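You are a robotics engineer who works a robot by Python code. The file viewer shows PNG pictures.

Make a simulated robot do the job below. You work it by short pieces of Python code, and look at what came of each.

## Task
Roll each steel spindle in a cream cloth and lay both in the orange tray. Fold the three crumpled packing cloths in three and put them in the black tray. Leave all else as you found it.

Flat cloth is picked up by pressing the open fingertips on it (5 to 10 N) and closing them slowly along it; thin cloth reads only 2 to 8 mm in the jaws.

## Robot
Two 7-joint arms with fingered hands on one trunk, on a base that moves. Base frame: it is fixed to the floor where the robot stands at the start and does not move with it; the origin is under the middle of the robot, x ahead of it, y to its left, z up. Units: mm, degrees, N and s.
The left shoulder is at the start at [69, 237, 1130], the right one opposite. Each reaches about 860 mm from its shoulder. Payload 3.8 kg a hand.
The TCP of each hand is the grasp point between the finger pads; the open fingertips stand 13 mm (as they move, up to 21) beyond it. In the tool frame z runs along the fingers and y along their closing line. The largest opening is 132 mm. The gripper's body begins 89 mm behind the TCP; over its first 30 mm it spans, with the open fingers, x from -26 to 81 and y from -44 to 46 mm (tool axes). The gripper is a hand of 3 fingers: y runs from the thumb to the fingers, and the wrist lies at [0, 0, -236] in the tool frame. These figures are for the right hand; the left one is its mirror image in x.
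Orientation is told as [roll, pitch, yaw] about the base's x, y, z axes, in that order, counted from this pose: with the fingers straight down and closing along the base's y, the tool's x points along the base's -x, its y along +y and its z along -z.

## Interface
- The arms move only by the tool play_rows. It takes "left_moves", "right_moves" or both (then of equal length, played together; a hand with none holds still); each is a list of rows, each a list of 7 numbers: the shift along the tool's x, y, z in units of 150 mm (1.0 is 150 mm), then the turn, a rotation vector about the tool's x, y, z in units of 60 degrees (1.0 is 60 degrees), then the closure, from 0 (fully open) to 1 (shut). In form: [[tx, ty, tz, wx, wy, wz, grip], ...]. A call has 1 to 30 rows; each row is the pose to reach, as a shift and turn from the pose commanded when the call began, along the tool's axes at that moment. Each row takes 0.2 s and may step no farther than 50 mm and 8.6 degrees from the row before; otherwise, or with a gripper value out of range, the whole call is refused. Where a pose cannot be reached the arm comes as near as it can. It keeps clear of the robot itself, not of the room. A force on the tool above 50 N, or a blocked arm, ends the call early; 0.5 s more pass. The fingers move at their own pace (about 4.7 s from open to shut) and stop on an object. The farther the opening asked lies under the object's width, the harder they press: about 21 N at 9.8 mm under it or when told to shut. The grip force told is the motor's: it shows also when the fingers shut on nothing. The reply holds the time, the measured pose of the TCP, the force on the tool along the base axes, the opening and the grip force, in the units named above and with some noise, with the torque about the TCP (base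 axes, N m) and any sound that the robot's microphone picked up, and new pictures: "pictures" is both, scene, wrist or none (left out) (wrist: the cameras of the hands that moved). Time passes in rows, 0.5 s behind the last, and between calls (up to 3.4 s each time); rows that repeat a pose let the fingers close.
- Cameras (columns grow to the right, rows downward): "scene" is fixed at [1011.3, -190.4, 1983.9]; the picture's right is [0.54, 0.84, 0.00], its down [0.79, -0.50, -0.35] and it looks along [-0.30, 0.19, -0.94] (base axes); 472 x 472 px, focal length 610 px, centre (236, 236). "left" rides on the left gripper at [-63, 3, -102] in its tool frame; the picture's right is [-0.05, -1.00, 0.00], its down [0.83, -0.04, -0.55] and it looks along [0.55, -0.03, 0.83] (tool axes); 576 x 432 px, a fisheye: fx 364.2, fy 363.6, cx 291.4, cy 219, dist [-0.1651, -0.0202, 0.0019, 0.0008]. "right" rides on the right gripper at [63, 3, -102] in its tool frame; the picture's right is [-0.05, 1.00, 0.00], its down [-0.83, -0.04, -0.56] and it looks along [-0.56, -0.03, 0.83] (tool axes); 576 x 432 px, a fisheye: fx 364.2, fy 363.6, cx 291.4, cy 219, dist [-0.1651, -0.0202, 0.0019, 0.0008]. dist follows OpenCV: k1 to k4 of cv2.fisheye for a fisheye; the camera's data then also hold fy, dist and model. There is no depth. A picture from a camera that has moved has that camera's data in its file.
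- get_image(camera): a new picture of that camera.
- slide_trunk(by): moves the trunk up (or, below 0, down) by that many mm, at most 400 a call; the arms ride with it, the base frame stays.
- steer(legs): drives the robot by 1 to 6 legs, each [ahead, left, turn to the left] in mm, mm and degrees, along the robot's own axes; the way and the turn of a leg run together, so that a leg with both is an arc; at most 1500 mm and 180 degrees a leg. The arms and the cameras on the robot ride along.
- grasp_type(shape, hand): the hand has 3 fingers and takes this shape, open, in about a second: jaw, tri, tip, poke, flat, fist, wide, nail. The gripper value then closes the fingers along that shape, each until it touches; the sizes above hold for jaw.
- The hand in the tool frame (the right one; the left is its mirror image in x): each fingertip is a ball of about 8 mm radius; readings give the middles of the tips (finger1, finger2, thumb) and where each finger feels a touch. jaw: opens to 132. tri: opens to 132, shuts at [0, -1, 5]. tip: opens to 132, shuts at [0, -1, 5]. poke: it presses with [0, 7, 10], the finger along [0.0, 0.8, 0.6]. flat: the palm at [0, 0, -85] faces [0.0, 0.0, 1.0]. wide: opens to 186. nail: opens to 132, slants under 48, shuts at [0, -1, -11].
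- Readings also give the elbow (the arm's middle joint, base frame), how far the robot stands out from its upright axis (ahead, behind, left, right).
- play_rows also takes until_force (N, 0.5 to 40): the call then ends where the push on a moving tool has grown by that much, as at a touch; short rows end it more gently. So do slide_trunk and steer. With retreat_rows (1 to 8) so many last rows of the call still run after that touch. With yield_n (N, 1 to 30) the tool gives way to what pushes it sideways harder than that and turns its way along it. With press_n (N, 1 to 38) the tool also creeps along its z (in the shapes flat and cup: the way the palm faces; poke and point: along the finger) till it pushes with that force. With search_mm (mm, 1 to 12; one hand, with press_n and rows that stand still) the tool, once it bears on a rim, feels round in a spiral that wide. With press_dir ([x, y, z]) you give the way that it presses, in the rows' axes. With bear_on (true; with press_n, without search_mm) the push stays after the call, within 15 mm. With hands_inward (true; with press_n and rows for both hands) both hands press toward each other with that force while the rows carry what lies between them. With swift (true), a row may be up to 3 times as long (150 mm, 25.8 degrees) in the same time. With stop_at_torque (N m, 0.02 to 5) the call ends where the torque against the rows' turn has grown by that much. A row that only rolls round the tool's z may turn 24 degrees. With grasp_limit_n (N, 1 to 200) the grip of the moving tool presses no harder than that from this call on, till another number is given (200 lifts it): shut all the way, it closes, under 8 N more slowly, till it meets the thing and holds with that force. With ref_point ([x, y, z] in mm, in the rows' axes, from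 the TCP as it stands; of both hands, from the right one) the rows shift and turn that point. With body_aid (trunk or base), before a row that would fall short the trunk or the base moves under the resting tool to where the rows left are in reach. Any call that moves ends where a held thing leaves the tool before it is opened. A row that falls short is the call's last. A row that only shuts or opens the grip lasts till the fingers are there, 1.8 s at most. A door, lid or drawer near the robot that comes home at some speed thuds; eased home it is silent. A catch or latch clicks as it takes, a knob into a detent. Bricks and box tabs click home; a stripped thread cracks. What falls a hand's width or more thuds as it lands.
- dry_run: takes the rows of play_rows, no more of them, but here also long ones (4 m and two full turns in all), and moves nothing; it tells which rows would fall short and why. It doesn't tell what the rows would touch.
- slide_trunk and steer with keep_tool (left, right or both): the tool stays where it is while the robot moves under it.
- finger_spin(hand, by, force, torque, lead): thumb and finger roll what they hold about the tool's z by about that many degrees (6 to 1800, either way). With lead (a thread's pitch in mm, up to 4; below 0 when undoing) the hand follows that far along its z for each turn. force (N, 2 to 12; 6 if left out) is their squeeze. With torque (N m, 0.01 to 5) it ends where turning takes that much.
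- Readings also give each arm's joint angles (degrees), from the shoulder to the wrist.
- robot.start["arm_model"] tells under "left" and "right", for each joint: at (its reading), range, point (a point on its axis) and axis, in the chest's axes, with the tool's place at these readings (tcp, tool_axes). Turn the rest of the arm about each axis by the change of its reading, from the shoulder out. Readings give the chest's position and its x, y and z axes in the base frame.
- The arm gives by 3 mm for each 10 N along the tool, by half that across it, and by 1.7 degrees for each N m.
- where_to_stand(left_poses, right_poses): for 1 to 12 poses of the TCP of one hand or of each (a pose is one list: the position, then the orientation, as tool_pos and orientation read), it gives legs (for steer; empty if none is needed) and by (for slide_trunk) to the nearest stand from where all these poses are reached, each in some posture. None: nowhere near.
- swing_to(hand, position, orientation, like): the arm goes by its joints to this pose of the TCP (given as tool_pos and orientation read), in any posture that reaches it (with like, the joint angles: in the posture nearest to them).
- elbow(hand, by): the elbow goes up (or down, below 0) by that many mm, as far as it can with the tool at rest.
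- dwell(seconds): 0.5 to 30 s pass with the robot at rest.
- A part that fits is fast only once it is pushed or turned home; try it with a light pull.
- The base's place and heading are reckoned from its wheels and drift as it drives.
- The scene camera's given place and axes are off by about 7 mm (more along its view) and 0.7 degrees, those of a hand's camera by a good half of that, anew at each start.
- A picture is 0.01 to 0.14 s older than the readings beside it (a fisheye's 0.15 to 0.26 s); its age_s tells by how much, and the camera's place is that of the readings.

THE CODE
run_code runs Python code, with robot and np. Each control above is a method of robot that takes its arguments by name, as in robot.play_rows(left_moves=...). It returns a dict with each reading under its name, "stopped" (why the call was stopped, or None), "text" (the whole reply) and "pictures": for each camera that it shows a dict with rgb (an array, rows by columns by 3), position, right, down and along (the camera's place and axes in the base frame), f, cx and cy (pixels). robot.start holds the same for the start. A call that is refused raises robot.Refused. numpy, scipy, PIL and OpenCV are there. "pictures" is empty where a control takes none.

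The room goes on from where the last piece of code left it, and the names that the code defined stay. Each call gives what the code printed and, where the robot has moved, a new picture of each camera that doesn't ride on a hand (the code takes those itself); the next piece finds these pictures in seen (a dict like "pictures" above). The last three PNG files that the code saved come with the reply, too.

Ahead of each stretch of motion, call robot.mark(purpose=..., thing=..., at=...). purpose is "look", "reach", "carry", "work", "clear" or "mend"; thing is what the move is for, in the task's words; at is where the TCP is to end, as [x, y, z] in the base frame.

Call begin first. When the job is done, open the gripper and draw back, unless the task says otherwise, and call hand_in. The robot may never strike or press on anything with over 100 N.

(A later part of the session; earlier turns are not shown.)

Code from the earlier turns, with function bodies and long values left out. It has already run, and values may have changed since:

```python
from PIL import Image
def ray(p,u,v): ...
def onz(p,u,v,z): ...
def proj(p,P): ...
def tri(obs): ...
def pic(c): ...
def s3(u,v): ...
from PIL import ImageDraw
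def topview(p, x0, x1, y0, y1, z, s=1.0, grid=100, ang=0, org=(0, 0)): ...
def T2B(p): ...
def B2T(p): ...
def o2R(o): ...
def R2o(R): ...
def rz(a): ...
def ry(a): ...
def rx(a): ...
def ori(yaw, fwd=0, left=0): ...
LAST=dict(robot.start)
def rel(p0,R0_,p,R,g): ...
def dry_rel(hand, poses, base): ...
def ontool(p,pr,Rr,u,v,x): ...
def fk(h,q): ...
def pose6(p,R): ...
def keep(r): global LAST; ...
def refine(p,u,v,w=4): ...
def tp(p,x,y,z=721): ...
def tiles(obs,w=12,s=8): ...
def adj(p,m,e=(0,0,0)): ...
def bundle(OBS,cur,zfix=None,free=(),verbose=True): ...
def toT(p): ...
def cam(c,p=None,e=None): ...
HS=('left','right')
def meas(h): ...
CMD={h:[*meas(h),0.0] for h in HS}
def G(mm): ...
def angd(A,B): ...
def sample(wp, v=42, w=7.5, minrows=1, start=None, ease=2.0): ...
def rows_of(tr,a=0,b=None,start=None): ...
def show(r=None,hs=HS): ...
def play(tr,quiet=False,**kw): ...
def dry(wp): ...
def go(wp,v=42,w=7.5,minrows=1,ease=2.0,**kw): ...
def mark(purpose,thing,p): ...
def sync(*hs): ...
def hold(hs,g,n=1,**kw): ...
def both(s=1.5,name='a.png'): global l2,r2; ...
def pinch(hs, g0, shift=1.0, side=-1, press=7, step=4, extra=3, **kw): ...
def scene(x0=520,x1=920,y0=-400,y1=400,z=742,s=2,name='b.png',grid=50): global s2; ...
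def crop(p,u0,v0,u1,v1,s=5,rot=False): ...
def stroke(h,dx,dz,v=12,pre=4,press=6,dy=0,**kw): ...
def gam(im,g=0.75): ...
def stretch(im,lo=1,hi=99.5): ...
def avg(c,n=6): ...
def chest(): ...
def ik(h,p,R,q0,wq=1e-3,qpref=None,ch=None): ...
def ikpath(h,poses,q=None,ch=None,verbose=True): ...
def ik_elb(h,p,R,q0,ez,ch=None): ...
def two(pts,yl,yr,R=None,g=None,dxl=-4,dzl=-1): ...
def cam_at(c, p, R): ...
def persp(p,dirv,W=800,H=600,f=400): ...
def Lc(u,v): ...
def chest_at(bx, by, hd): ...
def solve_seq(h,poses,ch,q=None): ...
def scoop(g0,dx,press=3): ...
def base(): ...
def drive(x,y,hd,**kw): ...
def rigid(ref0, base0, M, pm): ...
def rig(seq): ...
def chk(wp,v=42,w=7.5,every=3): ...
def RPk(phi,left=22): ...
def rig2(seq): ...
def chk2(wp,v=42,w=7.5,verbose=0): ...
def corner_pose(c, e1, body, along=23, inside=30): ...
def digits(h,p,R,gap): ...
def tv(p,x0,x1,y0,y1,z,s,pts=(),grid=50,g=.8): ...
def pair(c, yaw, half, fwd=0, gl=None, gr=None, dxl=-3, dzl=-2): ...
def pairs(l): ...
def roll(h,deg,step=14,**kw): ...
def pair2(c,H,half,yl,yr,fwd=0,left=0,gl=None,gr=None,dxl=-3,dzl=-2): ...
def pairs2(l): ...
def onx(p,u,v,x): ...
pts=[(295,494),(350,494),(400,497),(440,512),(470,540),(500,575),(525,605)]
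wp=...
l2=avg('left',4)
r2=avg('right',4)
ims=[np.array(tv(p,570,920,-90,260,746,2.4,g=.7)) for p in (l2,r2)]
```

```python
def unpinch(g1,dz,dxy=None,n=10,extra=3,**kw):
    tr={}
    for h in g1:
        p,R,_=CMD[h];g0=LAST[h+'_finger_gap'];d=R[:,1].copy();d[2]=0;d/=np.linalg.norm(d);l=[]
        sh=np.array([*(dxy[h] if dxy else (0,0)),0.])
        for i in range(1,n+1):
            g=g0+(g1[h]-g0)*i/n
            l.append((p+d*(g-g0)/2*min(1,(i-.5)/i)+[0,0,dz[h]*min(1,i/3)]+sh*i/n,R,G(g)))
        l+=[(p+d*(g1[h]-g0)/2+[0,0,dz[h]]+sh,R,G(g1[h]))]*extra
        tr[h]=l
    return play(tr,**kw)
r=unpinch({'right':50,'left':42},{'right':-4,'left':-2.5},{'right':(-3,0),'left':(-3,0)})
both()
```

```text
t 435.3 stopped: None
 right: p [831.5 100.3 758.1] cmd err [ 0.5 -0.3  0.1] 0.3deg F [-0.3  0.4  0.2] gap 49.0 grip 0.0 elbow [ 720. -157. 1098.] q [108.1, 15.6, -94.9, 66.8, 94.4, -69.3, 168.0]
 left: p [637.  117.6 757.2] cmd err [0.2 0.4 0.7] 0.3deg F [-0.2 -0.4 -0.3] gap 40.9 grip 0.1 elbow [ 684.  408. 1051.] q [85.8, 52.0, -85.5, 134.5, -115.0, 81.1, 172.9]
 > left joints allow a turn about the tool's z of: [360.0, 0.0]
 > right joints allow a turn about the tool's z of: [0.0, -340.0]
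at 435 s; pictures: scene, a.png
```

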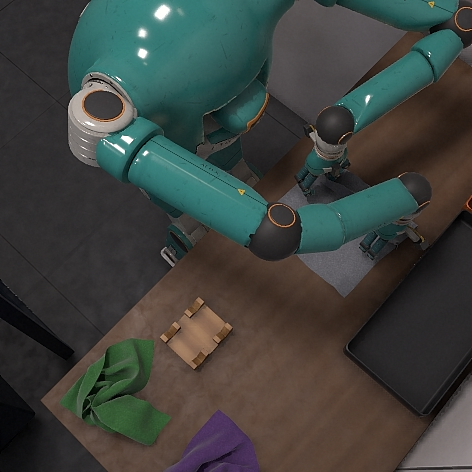

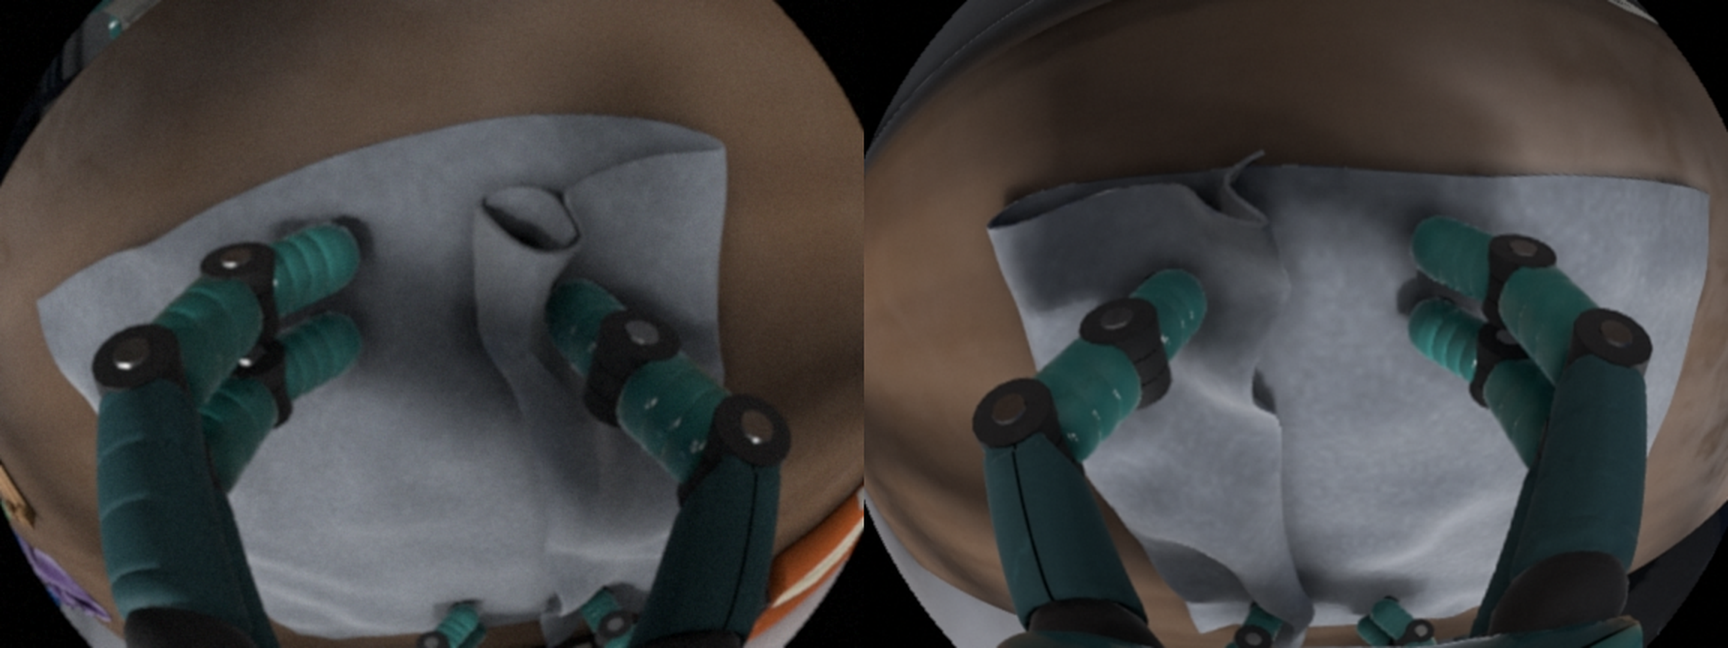

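```python
mark('mend','gray packing cloth (grip the fold line)',(645,85,756))
r=keep(robot.slide_trunk(by=55));sync();show(r)
print([l for l in r['text'].split('\n') if 'chest' in l or 'trunk' in l])
wp={'right':[((810,10,830),ori(-135),G(45)),((740,-50,835),ori(-90),None),((670,0,830),ori(-45),None),((645,80,815),ori(-8),None)],
    'left':[((665,200,830),ori(118),G(45)),((745,245,835),ori(75),None),((815,170,830),ori(32),None),((826,68,815),ori(-8),None)]}
o=chk2(wp,v=40,w=8)
```

```text
t 436.6 stopped: None
 left: p [636.9 117.3 810.4] cmd err [0. 0. 0.] 0.0deg F [-0.8 -0.5  0.2] gap 40.9 grip 0.0 elbow [ 600.  413. 1020.] q [54.5, 42.8, -62.7, 126.2, -119.9, 97.9, 155.9]
 right: p [831.5  99.9 810.7] cmd err [0. 0. 0.] 0.0deg F [0.1 0.6 0.4] gap 49.0 grip 0.0 elbow [ 652. -138. 1067.] q [78.5, 2.6, -58.0, 50.8, 59.9, -89.1, 152.7]
['trunk travel left (down, up): [-475.0, 7.0]', 'chest position: [308.6, 101.4, 1178.4]', 'chest axes: [[0.9584, 0.2397, -0.155], [-0.2427, 0.9701, 0.0], [0.1504, 0.0376, 0.9879]]']
right 24 rows; maxerr 0.0 at 22 margins [91. 27. 67. 32. 94. 23. 23.] elbow min [ 644. -334. 1064.] max [ 667. -148. 1079.] q end [ 79.  18. -80. 103.  70. -87.  18.]
left 24 rows; maxerr 0.0 at 9 margins [92. 55. 73. 15. 45. 18. 19.] elbow min [ 572.  321. 1025.] max [ 675.  497. 1118.] q end [  78.   32.  -74.   81. -104.   82.  -33.]
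at 437 s; pictures: scene
```

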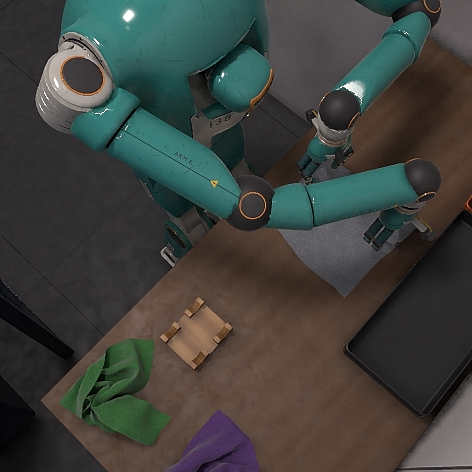

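```python
go(wp,v=40,w=8)
l2=avg('left',4);r2=avg('right',4);S=avg('scene',4)
ims=[np.array(tv(p,570,920,-90,230,742,1.8,g=.7)) for p in (l2,r2,S)]
Image.fromarray(np.hstack(ims)).save('b.png')
gam(Image.fromarray(np.hstack([l2['rgb'],r2['rgb']])).resize((1728,648),Image.LANCZOS),.7).save('a.png')
```

```text
t 441.7 stopped: None
 right: p [644.8  81.5 816.3] cmd err [-0.2  1.5  1.3] 0.5deg F [-0.3  0.2  0.2] gap 45.5 grip 0.0 elbow [ 667. -214. 1078.] q [79.2, 17.3, -79.4, 102.4, 69.4, -87.5, 17.4]
 left: p [826.5  67.5 816.5] cmd err [ 0.5 -0.5  1.5] 0.2deg F [-0.1 -0.2  0. ] gap 44.1 grip 0.1 elbow [ 676.  321. 1102.] q [78.4, 32.1, -73.6, 80.5, -103.8, 81.8, -33.3]
 > left joints allow a turn about the tool's z of: [140.0, -230.0]
 > right joints allow a turn about the tool's z of: [170.0, -190.0]
at 442 s; pictures: scene, b.png, a.png
```

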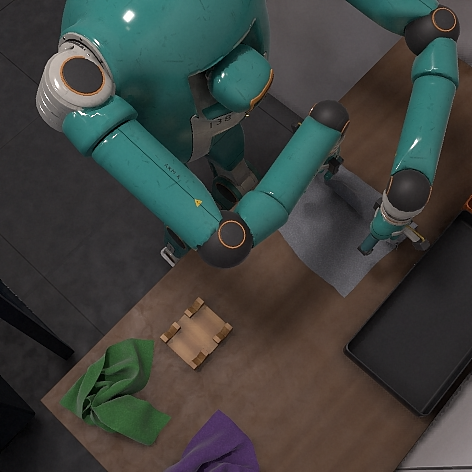

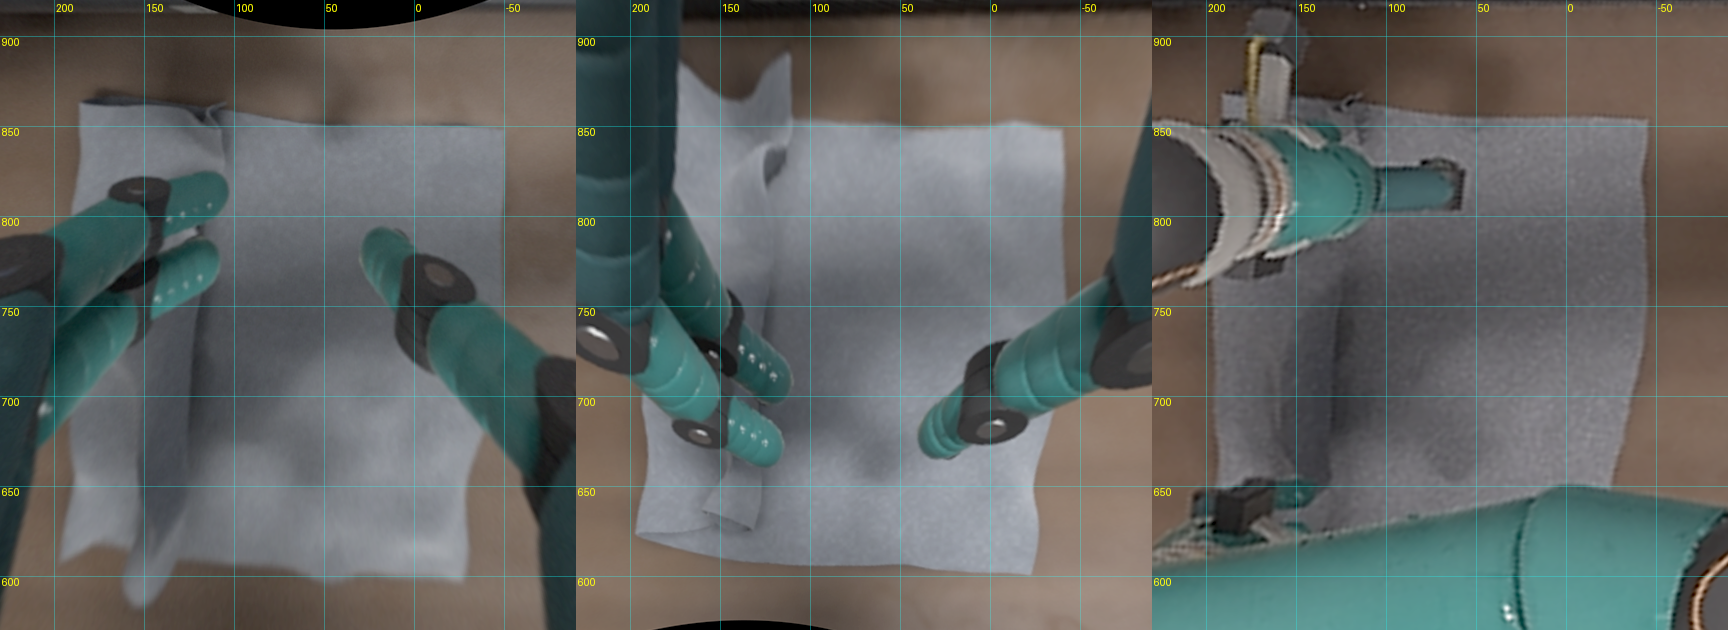

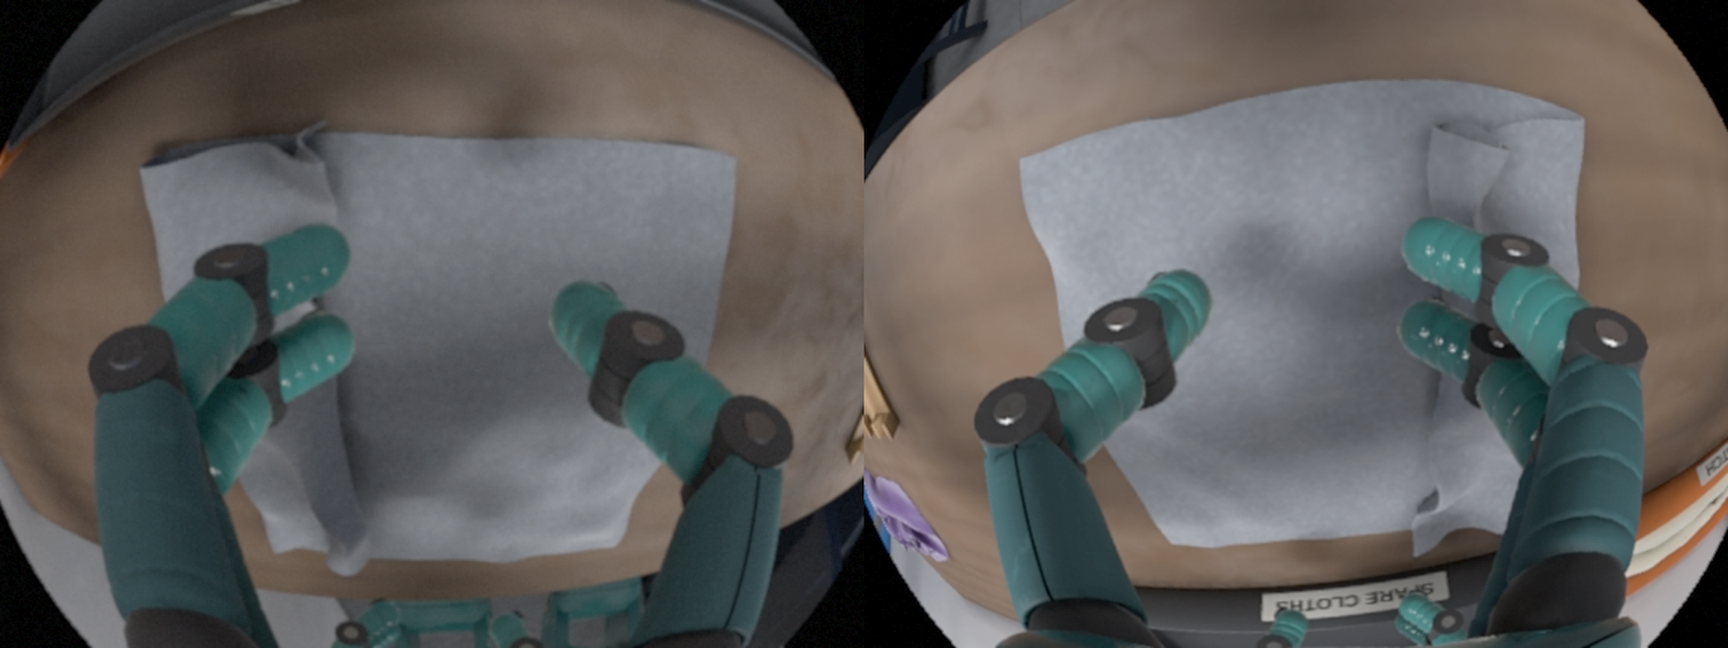

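```python
s2=avg('scene',6)
Image.fromarray(s2['rgb']).resize((944,944),Image.LANCZOS).save('a.png')
gam(topview(s2,520,1160,-640,640,742,s=1.2,grid=100),.8).save('b.png')
l2=avg('left',3);r2=avg('right',3)
pl=digits('left',(824,63,752),ori(-8),45);pr=digits('right',(638,85,752),ori(-8),45)
a=tv(l2,560,920,-90,240,742,2,pl+pr);b=tv(r2,560,920,-90,240,742,2,pl+pr)
Image.fromarray(np.hstack([np.array(a),np.array(b)])).save('c.png')
show()
```

```text
t 441.7 stopped: None
 left: p [826.5  67.5 816.5] cmd err [ 0.5 -0.5  1.5] 0.2deg F [-0.1 -0.2  0. ] gap 44.1 grip 0.1 elbow [ 676.  321. 1102.] q [78.4, 32.1, -73.6, 80.5, -103.8, 81.8, -33.3]
 right: p [644.8  81.5 816.3] cmd err [-0.2  1.5  1.3] 0.5deg F [-0.3  0.2  0.2] gap 45.5 grip 0.0 elbow [ 667. -214. 1078.] q [79.2, 17.3, -79.4, 102.4, 69.4, -87.5, 17.4]
 > left joints allow a turn about the tool's z of: [140.0, -230.0]
 > right joints allow a turn about the tool's z of: [170.0, -190.0]
at 442 s; pictures: a.png, b.png, c.png
```

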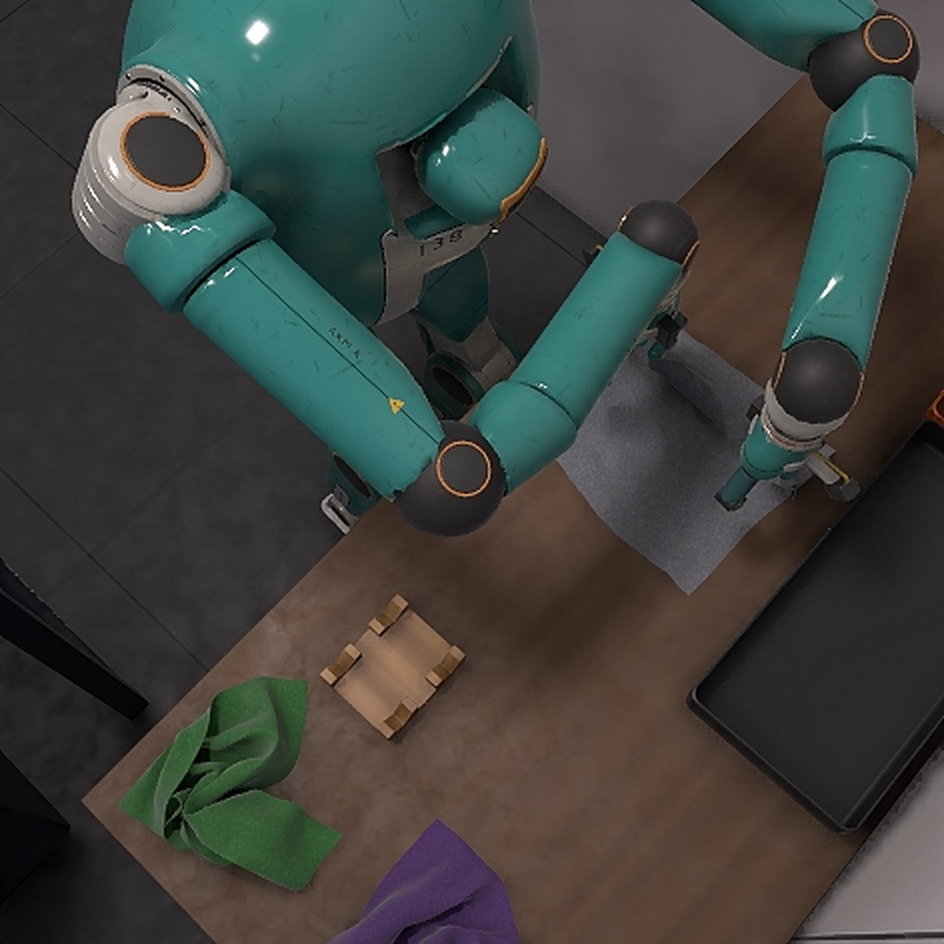

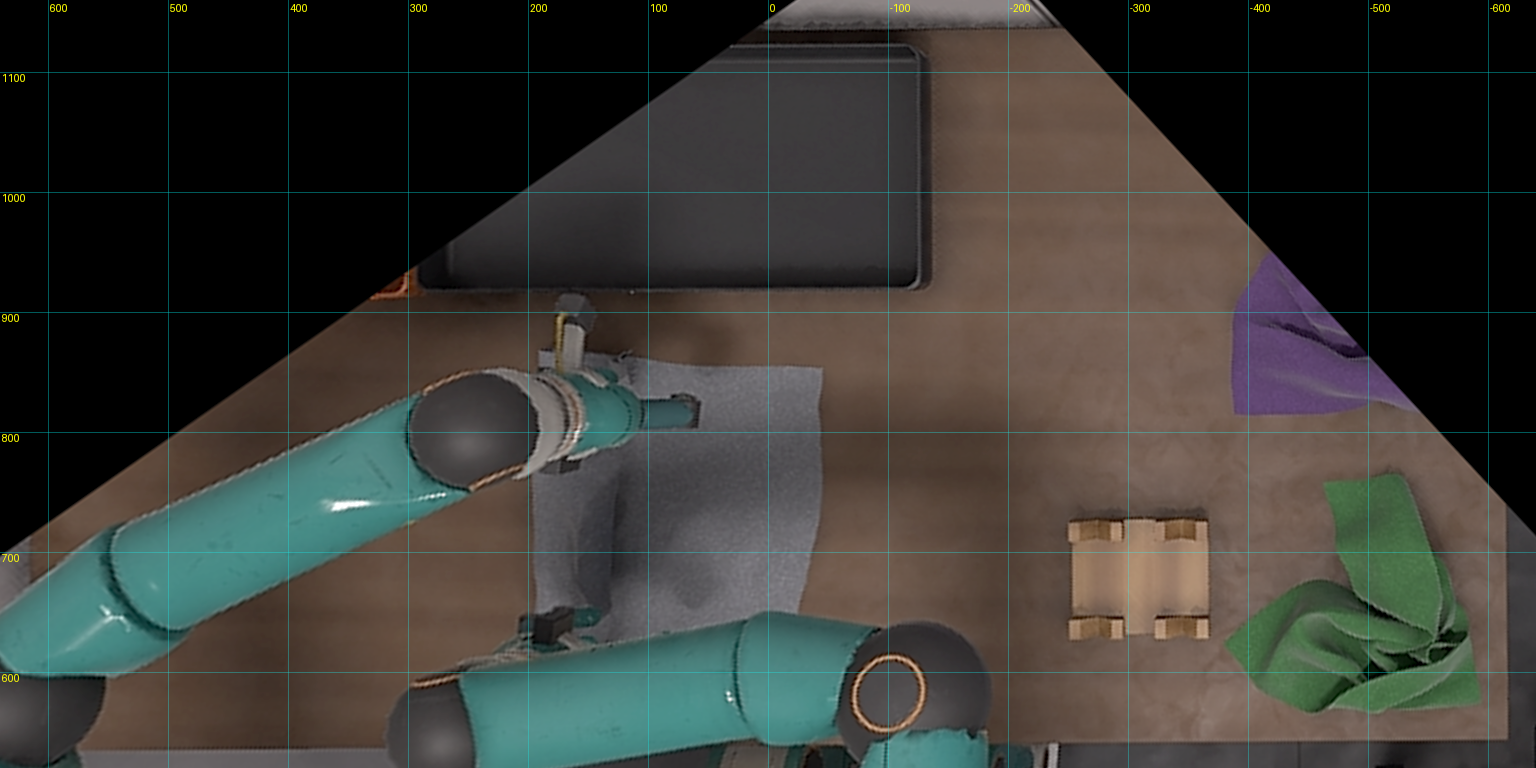

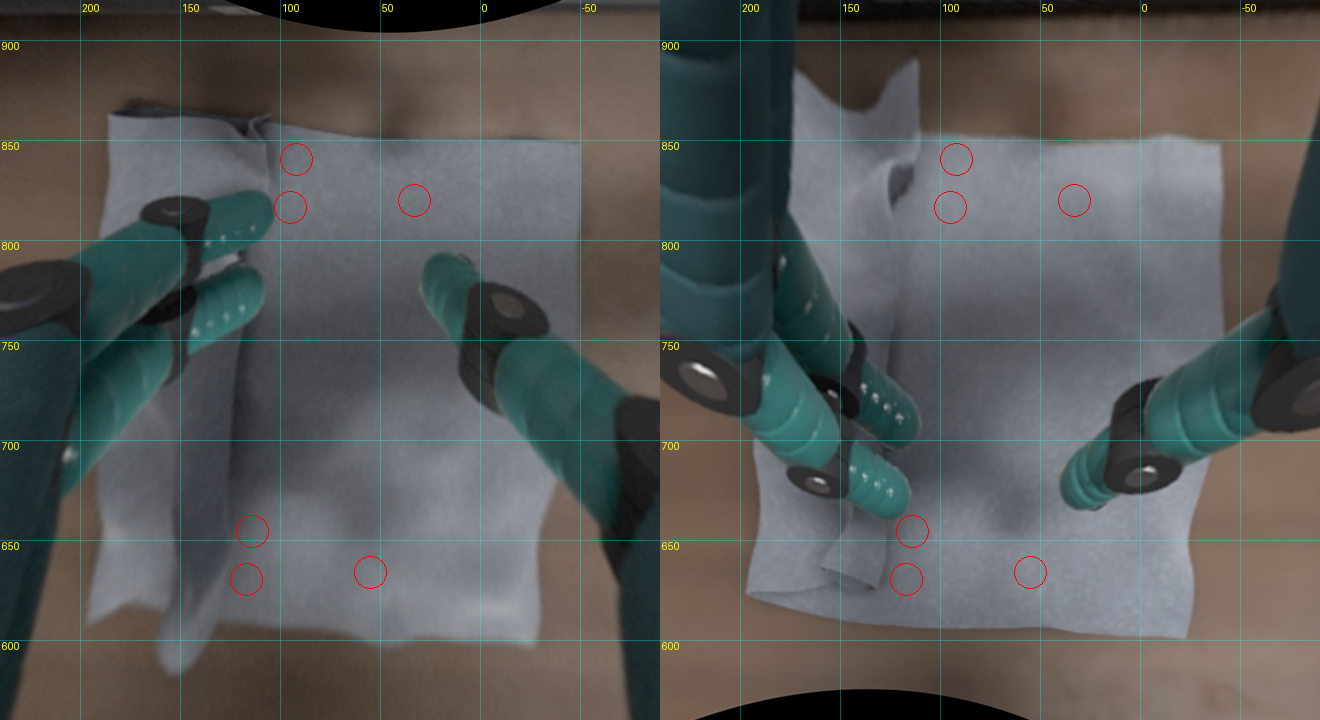

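```python
def fake(p):
    sv={h:list(CMD[h]) for h in HS}
    return sv
wp=pairs2([((729,60,757),-7,94,-7,-7,0,0,1,1),((735,60,860),-7,93,-7,-7),((770,55,990),20,93,20,20),((850,50,1020),70,93,70,70),((890,50,1000),90,93,90,90),((888,50,955),90,93,90,90),((800,50,865),90,93,90,90,12),((675,50,765),90,93,90,90,25),
  ((780,50,760),90,93,90,90,0),((850,60,900),90,93,90,90,5),((1085,66,900),90,93,90,90,15),((1085,66,860),90,93,90,90,15),((990,66,765),90,93,90,90,20)])
o=chk2(wp,verbose=4)
print(LAST['trunk travel'] if 'trunk travel' in LAST else [k for k in LAST])
```

```text
left 49 rows; maxerr 27.0 at 44 margins [77. 36. 52.  9.  8. 15. 73.] elbow min [ 588.  206. 1028.] max [ 690.  438. 1205.] q end [  83.   31.  -95.   53. -100.   49.   49.]
    0 [823.  60. 787.] [  77.   30.  -75.   78. -106.   79.  -33.] [ 672.  311. 1087.] 0.0
    4 [824.  49. 855.] [  82.   31.  -72.   82. -101.   86.  -30.] [ 682.  310. 1120.] 0.0
    8 [853.  85. 986.] [ 91.  38. -64.  80. -92.  97. -10.] [ 686.  330. 1188.] 0.0
    12 [ 868.  116. 1010.] [ 92.  41. -63.  78. -91.  99.  11.] [ 681.  346. 1201.] 0.0
    16 [ 879.  138. 1018.] [ 93.  43. -62.  76. -91. 100.  33.] [ 679.  354. 1205.] 0.0
    20 [886. 143. 962.] [ 88.  42. -64.  75. -94.  95.  51.] [ 678.  357. 1176.] 0.0
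    24 [788. 143. 855.] [  72.   51.  -69.  112. -117.   83.   77.] [ 637.  424. 1114.] 0.0
    28 [672. 143. 763.] [  55.   48.  -83.  131. -156.   88.   99.] [ 588.  437. 1028.] 0.0
    32 [778. 143. 758.] [  65.   43.  -71.   94. -112.   79.   66.] [ 633.  396. 1061.] 0.0
    36 [842. 153. 897.] [  77.   47.  -64.   94. -104.   88.   62.] [ 655.  400. 1134.] 0.0
    40 [1007.  158.  898.] [  87.   27.  -65.   40. -105.   78.   31.] [ 690.  280. 1148.] 0.0
    44 [1082.  159.  852.] [ 90.  15. -83.  11. -88.  57.  16.] [ 685.  209. 1130.] 27.0
    48 [987. 159. 763.] [  83.   31.  -95.   53. -100.   49.   49.] [ 682.  306. 1116.] 0.0
right 49 rows; maxerr 46.8 at 44 margins [74. 25. 50.  9. 70. 14. 16.] elbow min [ 620. -339. 1027.] max [ 685. -121. 1202.] q end [  87.   10.  -97.   31.   88.  -51. -136.]
    0 [641.  77. 788.] [ 77.  17. -82. 101.  67. -85.  17.] [ 661. -219. 1063.] 0.0
    4 [642.  71. 857.] [ 82.  20. -76. 107.  74. -90.  18.] [ 674. -226. 1099.] 0.0
    8 [680.  26. 988.] [ 92.  32. -63. 111.  90. -99. -12.] [ 683. -270. 1179.] 0.0
    12 [ 741.  -13. 1012.] [  92.   37.  -61.  103.   92. -101.  -51.] [ 677. -300. 1193.] 0.0
    16 [ 820.  -38. 1020.] [  94.   37.  -61.   86.   90. -101.  -94.] [ 678. -295. 1201.] 0.0
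    20 [889. -43. 964.] [  92.   30.  -65.   65.   85.  -95. -128.] [ 684. -260. 1179.] 0.0
    24 [791. -43. 857.] [ 78.  39. -72. 104.  63. -85. -99.] [ 657. -330. 1111.] 0.0
    28 [675. -43. 765.] [ 63.  35. -87. 123.  29. -90. -76.] [ 620. -335. 1027.] 0.0
    32 [781. -43. 760.] [  70.   31.  -74.   86.   68.  -80. -112.] [ 647. -303. 1058.] 0.0
    36 [845. -33. 899.] [  83.   33.  -67.   84.   75.  -89. -115.] [ 674. -291. 1133.] 0.0
    40 [1010.  -28.  900.] [  96.    6.  -68.   11.   78.  -73. -156.] [ 671. -122. 1161.] 7.1
    44 [1085.  -27.  854.] [  92.    6.  -88.   11.   94.  -52. -155.] [ 669. -131. 1129.] 46.8
    48 [990. -27. 765.] [  87.   10.  -97.   31.   88.  -51. -136.] [ 669. -165. 1100.] 0.1
['stopped', 'text', 'time_s', 'left_tool_pos', 'left_orientation', 'left_contact_force', 'left_wrist_torque', 'left_finger_gap', 'left_grip_force', 'left_shape', 'left_fingertips', 'left_joint angles', 'left_elbow', 'right_tool_pos', 'right_orientation', 'right_contact_force', 'right_wrist_torque', 'right_finger_gap', 'right_grip_force', 'right_shape', 'right_fingertips', 'right_joint angles', 'right_elbow', 'trunk travel left (down, up)', 'robot x, y, heading', 'stands out', 'chest position', 'chest axes', 'pictures', 'arm_model', "right joints allow a turn about the tool's z of", 'left_mean force', 'right_mean force', 'right_touch', "left joints allow a turn about the tool's z of", 'stopped in row 7 (right hand)', 'stopped in row 2 (right hand)', 'stopped in row 9 (left hand)', 'stopped in row 6 (right hand)', 'left_touch', 'stopped in row 10 (right hand)']
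at 442 s; pictures: none, as the robot has not moved
```

```python
mark('reach','gray packing cloth',(822,63,754))
go({'left':[((822,63,754),ori(-7),G(45))],'right':[((635,85,758),ori(-7),G(45))]},v=22)
hold(HS,G(45),3,press_n=7)
pinch(HS,45,shift=0.6,side=-1)
both();scene(560,920,-200,300)
```

```text
t 443.0 stopped: None
 left: p [821.9  63.  755.8] cmd err [-0.1  0.   1.8] 0.1deg F [-0.2 -0.3  0. ] gap 44.1 grip 0.2 elbow [ 668.  306. 1071.] q [74.2, 28.1, -76.4, 74.7, -107.4, 76.4, -33.8]
 right: p [635.9  85.5 759.1] cmd err [0.9 0.5 1.1] 0.6deg F [-0.1  0.2  0.6] gap 45.5 grip 0.0 elbow [ 654. -207. 1047.] q [74.5, 14.4, -84.3, 97.5, 63.7, -83.0, 16.2]
 > left joints allow a turn about the tool's z of: [140.0, -230.0]
 > right joints allow a turn about the tool's z of: [190.0, -190.0]
t 444.1 stopped: None
 left: p [821.8  62.2 751.6] cmd err [-0.2 -0.8 -2.4] 0.1deg F [-1.5  0.6  9.9] gap 44.8 grip 0.0 elbow [ 667.  304. 1069.] q [73.9, 27.6, -76.7, 73.9, -107.7, 75.9, -34.1]
 right: p [635.4  86.1 754.7] cmd err [ 0.4  1.1 -3.3] 0.5deg F [1.5 0.4 6.9] gap 45.5 grip 0.1 elbow [ 652. -208. 1044.] q [73.9, 14.4, -84.7, 97.2, 63.0, -82.2, 16.0]
 > left joints allow a turn about the tool's z of: [140.0, -230.0]
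 > right joints allow a turn about the tool's z of: [200.0, -190.0]
t 447.4 stopped: None
 left: p [820.7  49.6 749.1] cmd err [ 0.6  0.8 -2.5] 0.2deg F [0.2 1.7 8.5] gap 10.1 grip 21.0 elbow [ 668.  294. 1067.] q [74.3, 25.6, -76.9, 72.4, -108.1, 75.9, -33.3]
 right: p [633.4  73.9 752.1] cmd err [-0.3  1.2 -2.6] 0.6deg F [0.3 2.  8.4] gap 8.4 grip 21.0 elbow [ 652. -221. 1043.] q [73.2, 16.5, -85.1, 99.6, 62.3, -81.9, 15.8]
 > left joints allow a turn about the tool's z of: [140.0, -230.0]
 > right joints allow a turn about the tool's z of: [190.0, -200.0]
at 447 s; pictures: scene, a.png, b.png
```

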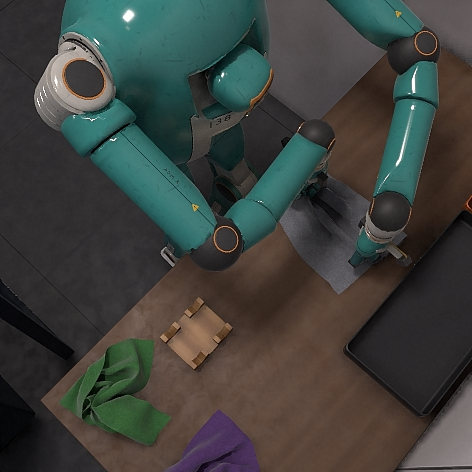

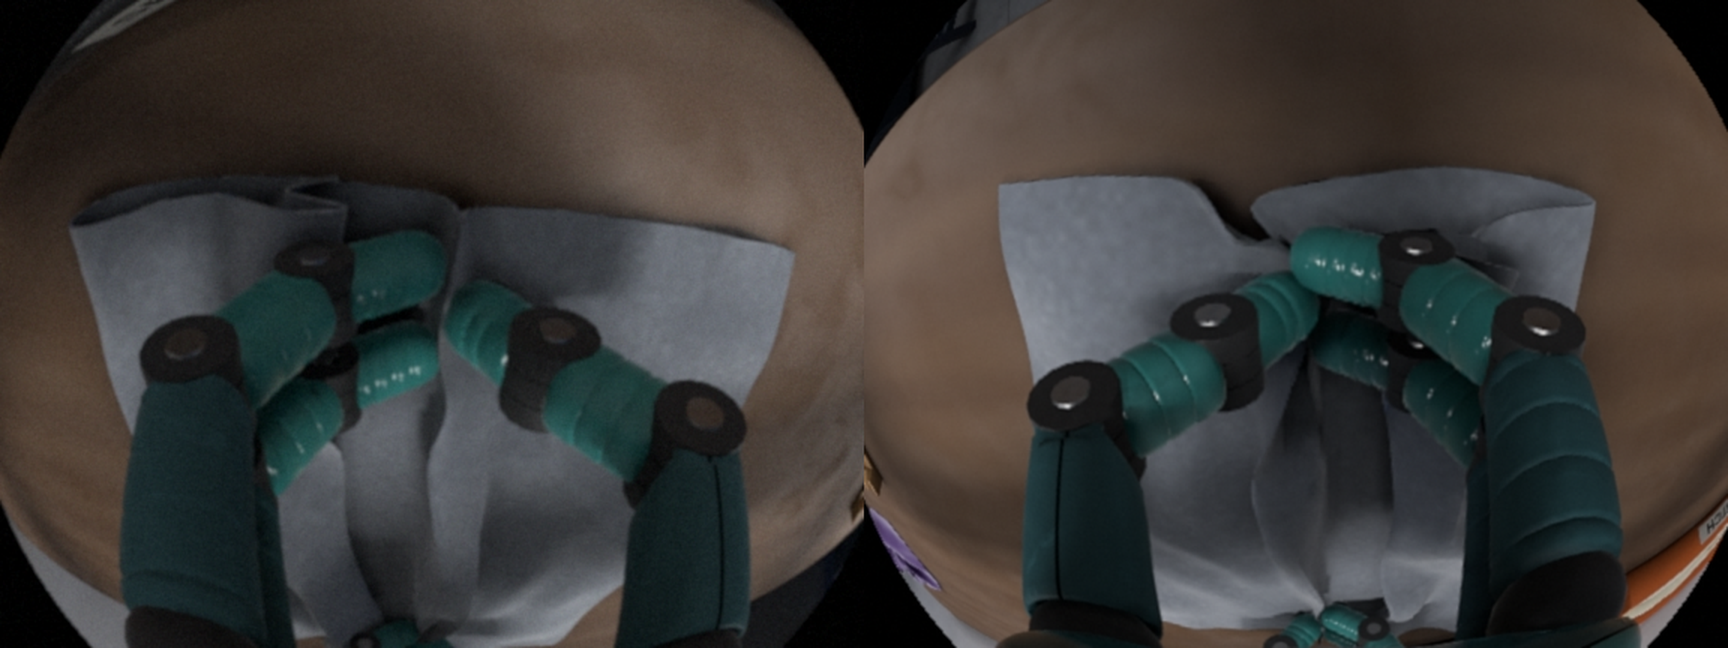

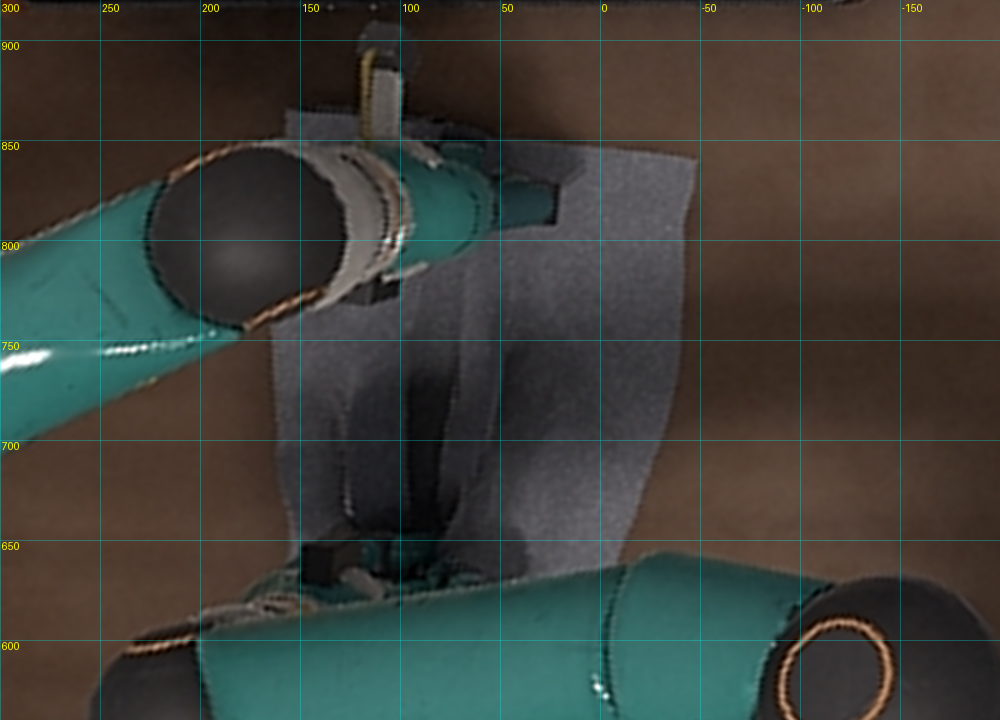

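```python
mark('work','gray packing cloth',(887,144,975))
c0=(CMD['left'][0]+CMD['right'][0])/2;print(c0)
wp=pairs2([((729,62,800),-7.4,95.5,-7,-7),((735,62,900),-5,95,-5,-5),((775,58,990),20,94.5,20,20),((845,52,1005),65,94,65,65),((890,50,975),90,94,90,90)])
go(wp,v=36,w=6.5)
both();scene(560,1000,-200,300)
```

```text
[727.03455314  61.73207056 750.6       ]
t 451.9 stopped: None
 left: p [887.2 143.3 969.8] cmd err [ 0.2 -0.7 -3.2] 0.6deg F [-0.1 -0.8 -0.1] gap 3.1 grip 20.8 elbow [ 678.  355. 1183.] q [88.9, 42.3, -64.7, 74.4, -93.0, 94.9, 50.4]
 right: p [890.1 -45.6 972.1] cmd err [ 0.1 -1.6 -2.9] 0.5deg F [-0.4  0.5  0. ] gap 1.4 grip 21.4 elbow [ 684. -259. 1181.] q [92.4, 29.9, -64.1, 65.0, 83.8, -96.2, -127.8]
 > left joints allow a turn about the tool's z of: [220.0, -120.0]
 > right joints allow a turn about the tool's z of: [300.0, -40.0]
at 453 s; pictures: scene, a.png, b.png
```

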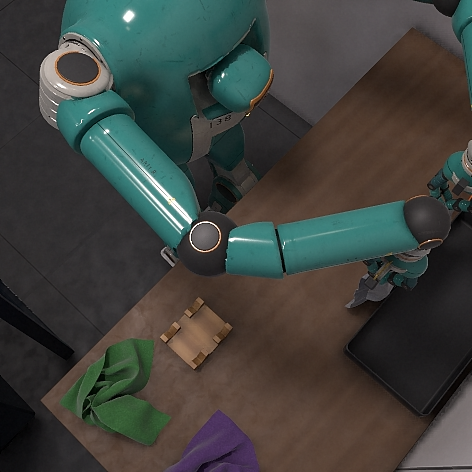

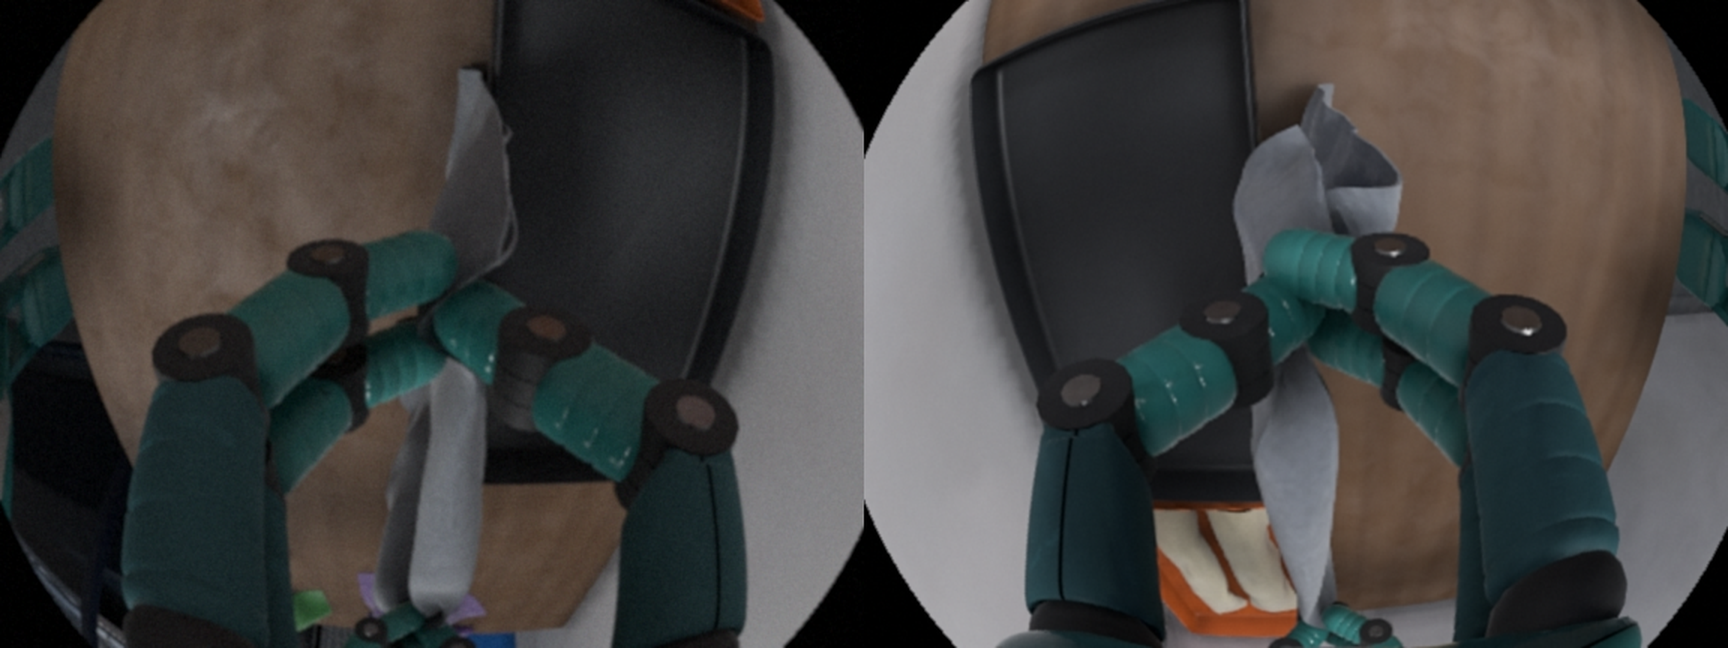

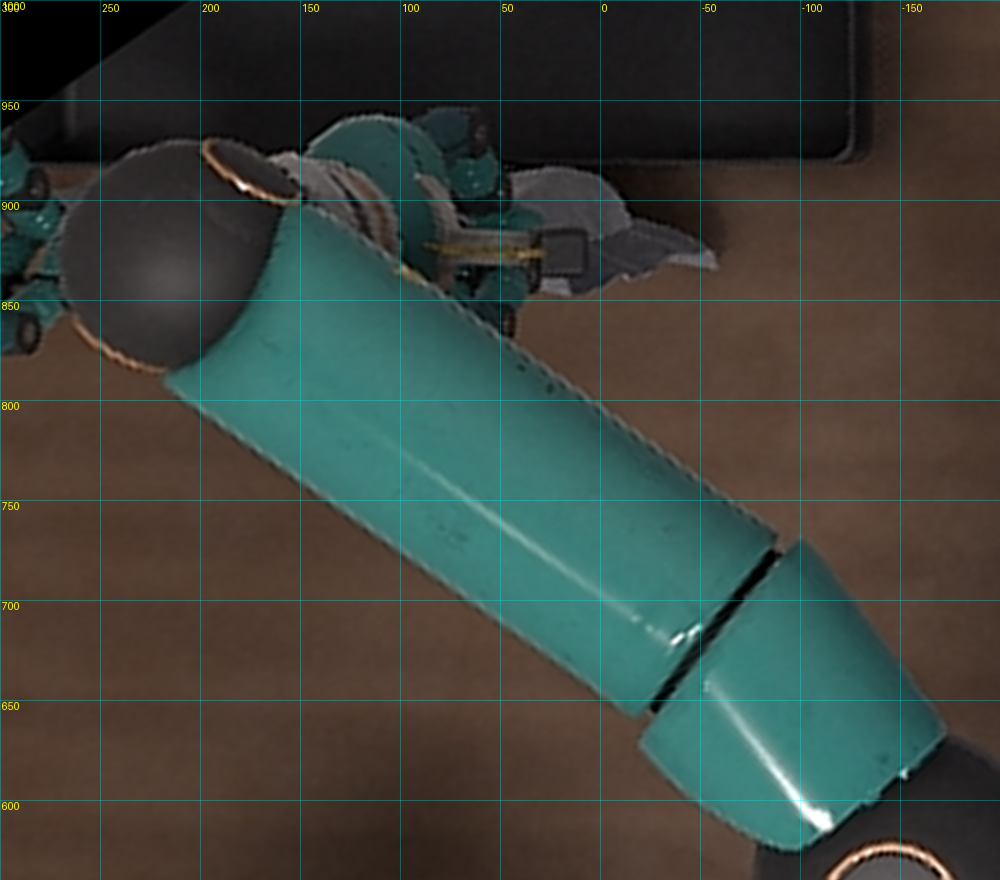

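```python
s2=avg('scene',6);l2=avg('left',3);r2=avg('right',3)
def crop(p,u0,v0,u1,v1,s,g=.8,grid=10):
    im=gam(Image.fromarray(p['rgb'][v0:v1,u0:u1]).resize(((u1-u0)*s,(v1-v0)*s),Image.BICUBIC),g);d=ImageDraw.Draw(im,'RGBA')
    for u in range(int(np.ceil(u0/grid)*grid),u1,grid):
        d.line([((u-u0+.5)*s,0),((u-u0+.5)*s,8)],fill=(0,255,255,255));d.text(((u-u0+.5)*s+2,8),str(u),fill=(255,255,0))
    for v in range(int(np.ceil(v0/grid)*grid),v1,grid):
        d.line([(0,(v-v0+.5)*s),(8,(v-v0+.5)*s)],fill=(0,255,255,255));d.text((10,(v-v0+.5)*s-4),str(v),fill=(255,255,0))
    return np.array(im)
Image.fromarray(np.hstack([crop(l2,240,30,380,210,4,grid=20),crop(r2,230,30,380,210,4,grid=20),crop(s2,335,240,410,330,8)])).save('a.png')
```

```text
at 454 s; pictures: a.png
```

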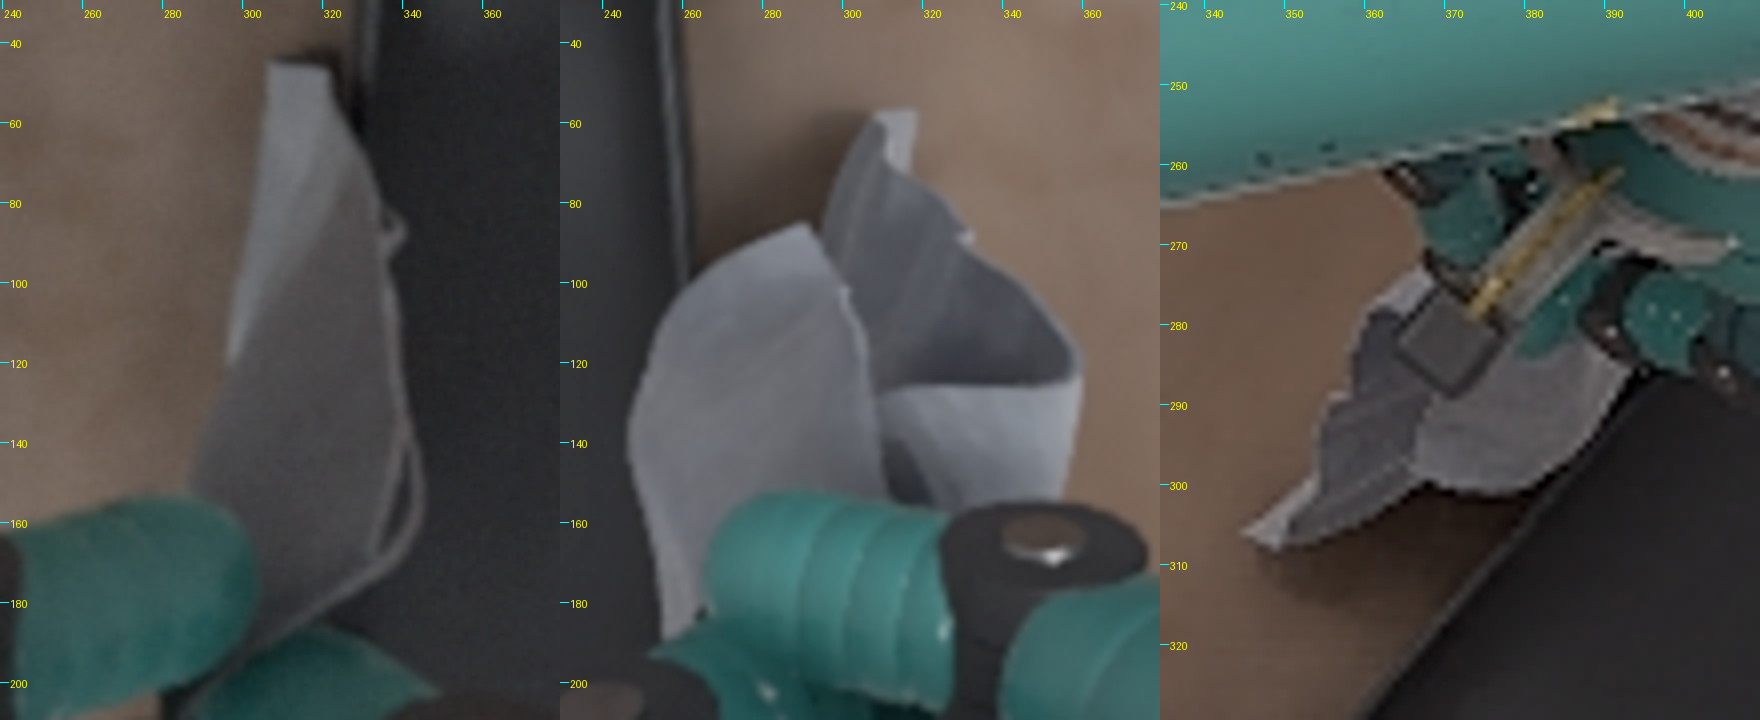

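```python
print(tri([(r2,318,57),(s2,344.5,306)]),tri([(r2,309,57),(s2,349,308)]),tri([(r2,331,88),(s2,355,289)]),tri([(r2,290,85),(s2,367,299.5)]))
for uv in [(307,45),(321,46),(340,87)]:
    print([onz(l2,*uv,z).round(0) for z in (760,780,800,860)])
```

```text
(array([869. , -72. , 783.4]), [1.2, 1.2]) (array([878. , -74.4, 801. ]), [0.1, 0.1]) (array([868.6, -65.9, 886.8]), [1.9, 1.9]) (array([894. , -70.4, 897.3]), [2.2, 2.2])
[array([896., 184., 760.]), array([896., 186., 780.]), array([895., 187., 800.]), array([892., 192., 860.])]
[array([909., 184., 760.]), array([907., 186., 780.]), array([905., 188., 800.]), array([901., 192., 860.])]
[array([928., 146., 760.]), array([925., 150., 780.]), array([922., 154., 800.]), array([914., 167., 860.])]
at 454 s; pictures: none, as the robot has not moved
```

```python
wp=pairs2([((895,50,935),90,94,90,90,0),((845,50,915),90,94,90,90,4),((755,50,848),90,94,90,90,12),((680,50,785),90,94,90,90,18),((655,50,768),90,94,90,90,20)])
o=chk2(wp,v=20,verbose=0)
dry(wp)
```

```text
left 18 rows; maxerr 0.0 at 4 margins [82. 64. 63. 11. 14. 21. 72.] elbow min [ 593.  353. 1038.] max [ 678.  439. 1179.] q end [  57.   49.  -84.  133. -150.   87.  100.]
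right 18 rows; maxerr 0.0 at 3 margins [78. 51. 61. 19. 81. 20. 43.] elbow min [ 619. -341. 1027.] max [ 684. -255. 1176.] q end [ 63.  35. -86. 125.  34. -91. -76.]
DRY: ['every row is in reach']
at 454 s; pictures: scene
```

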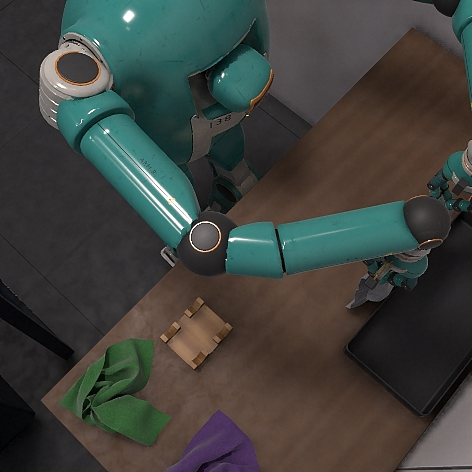

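```python
mark('work','gray packing cloth',(652,144,766))
go(wp,v=18)
both();scene(560,1000,-200,300)
```

```text
t 458.1 stopped: None
 left: p [651.5 144.1 763.7] cmd err [-0.5  0.1 -2.3] 0.2deg F [-0.1 -1.5 -0.2] gap 3.1 grip 20.8 elbow [ 592.  438. 1035.] q [56.2, 48.8, -83.5, 132.4, -149.8, 87.2, 99.7]
 right: p [654.5 -45.5 766.2] cmd err [-0.5 -1.5 -1.8] 0.6deg F [-0.2  1.5  0.1] gap 0.7 grip 20.9 elbow [ 623. -336. 1033.] q [64.4, 35.5, -87.0, 124.8, 35.2, -90.1, -75.0]
 > left joints allow a turn about the tool's z of: [340.0, -100.0]
 > right joints allow a turn about the tool's z of: [230.0, -180.0]
at 458 s; pictures: scene, a.png, b.png
```

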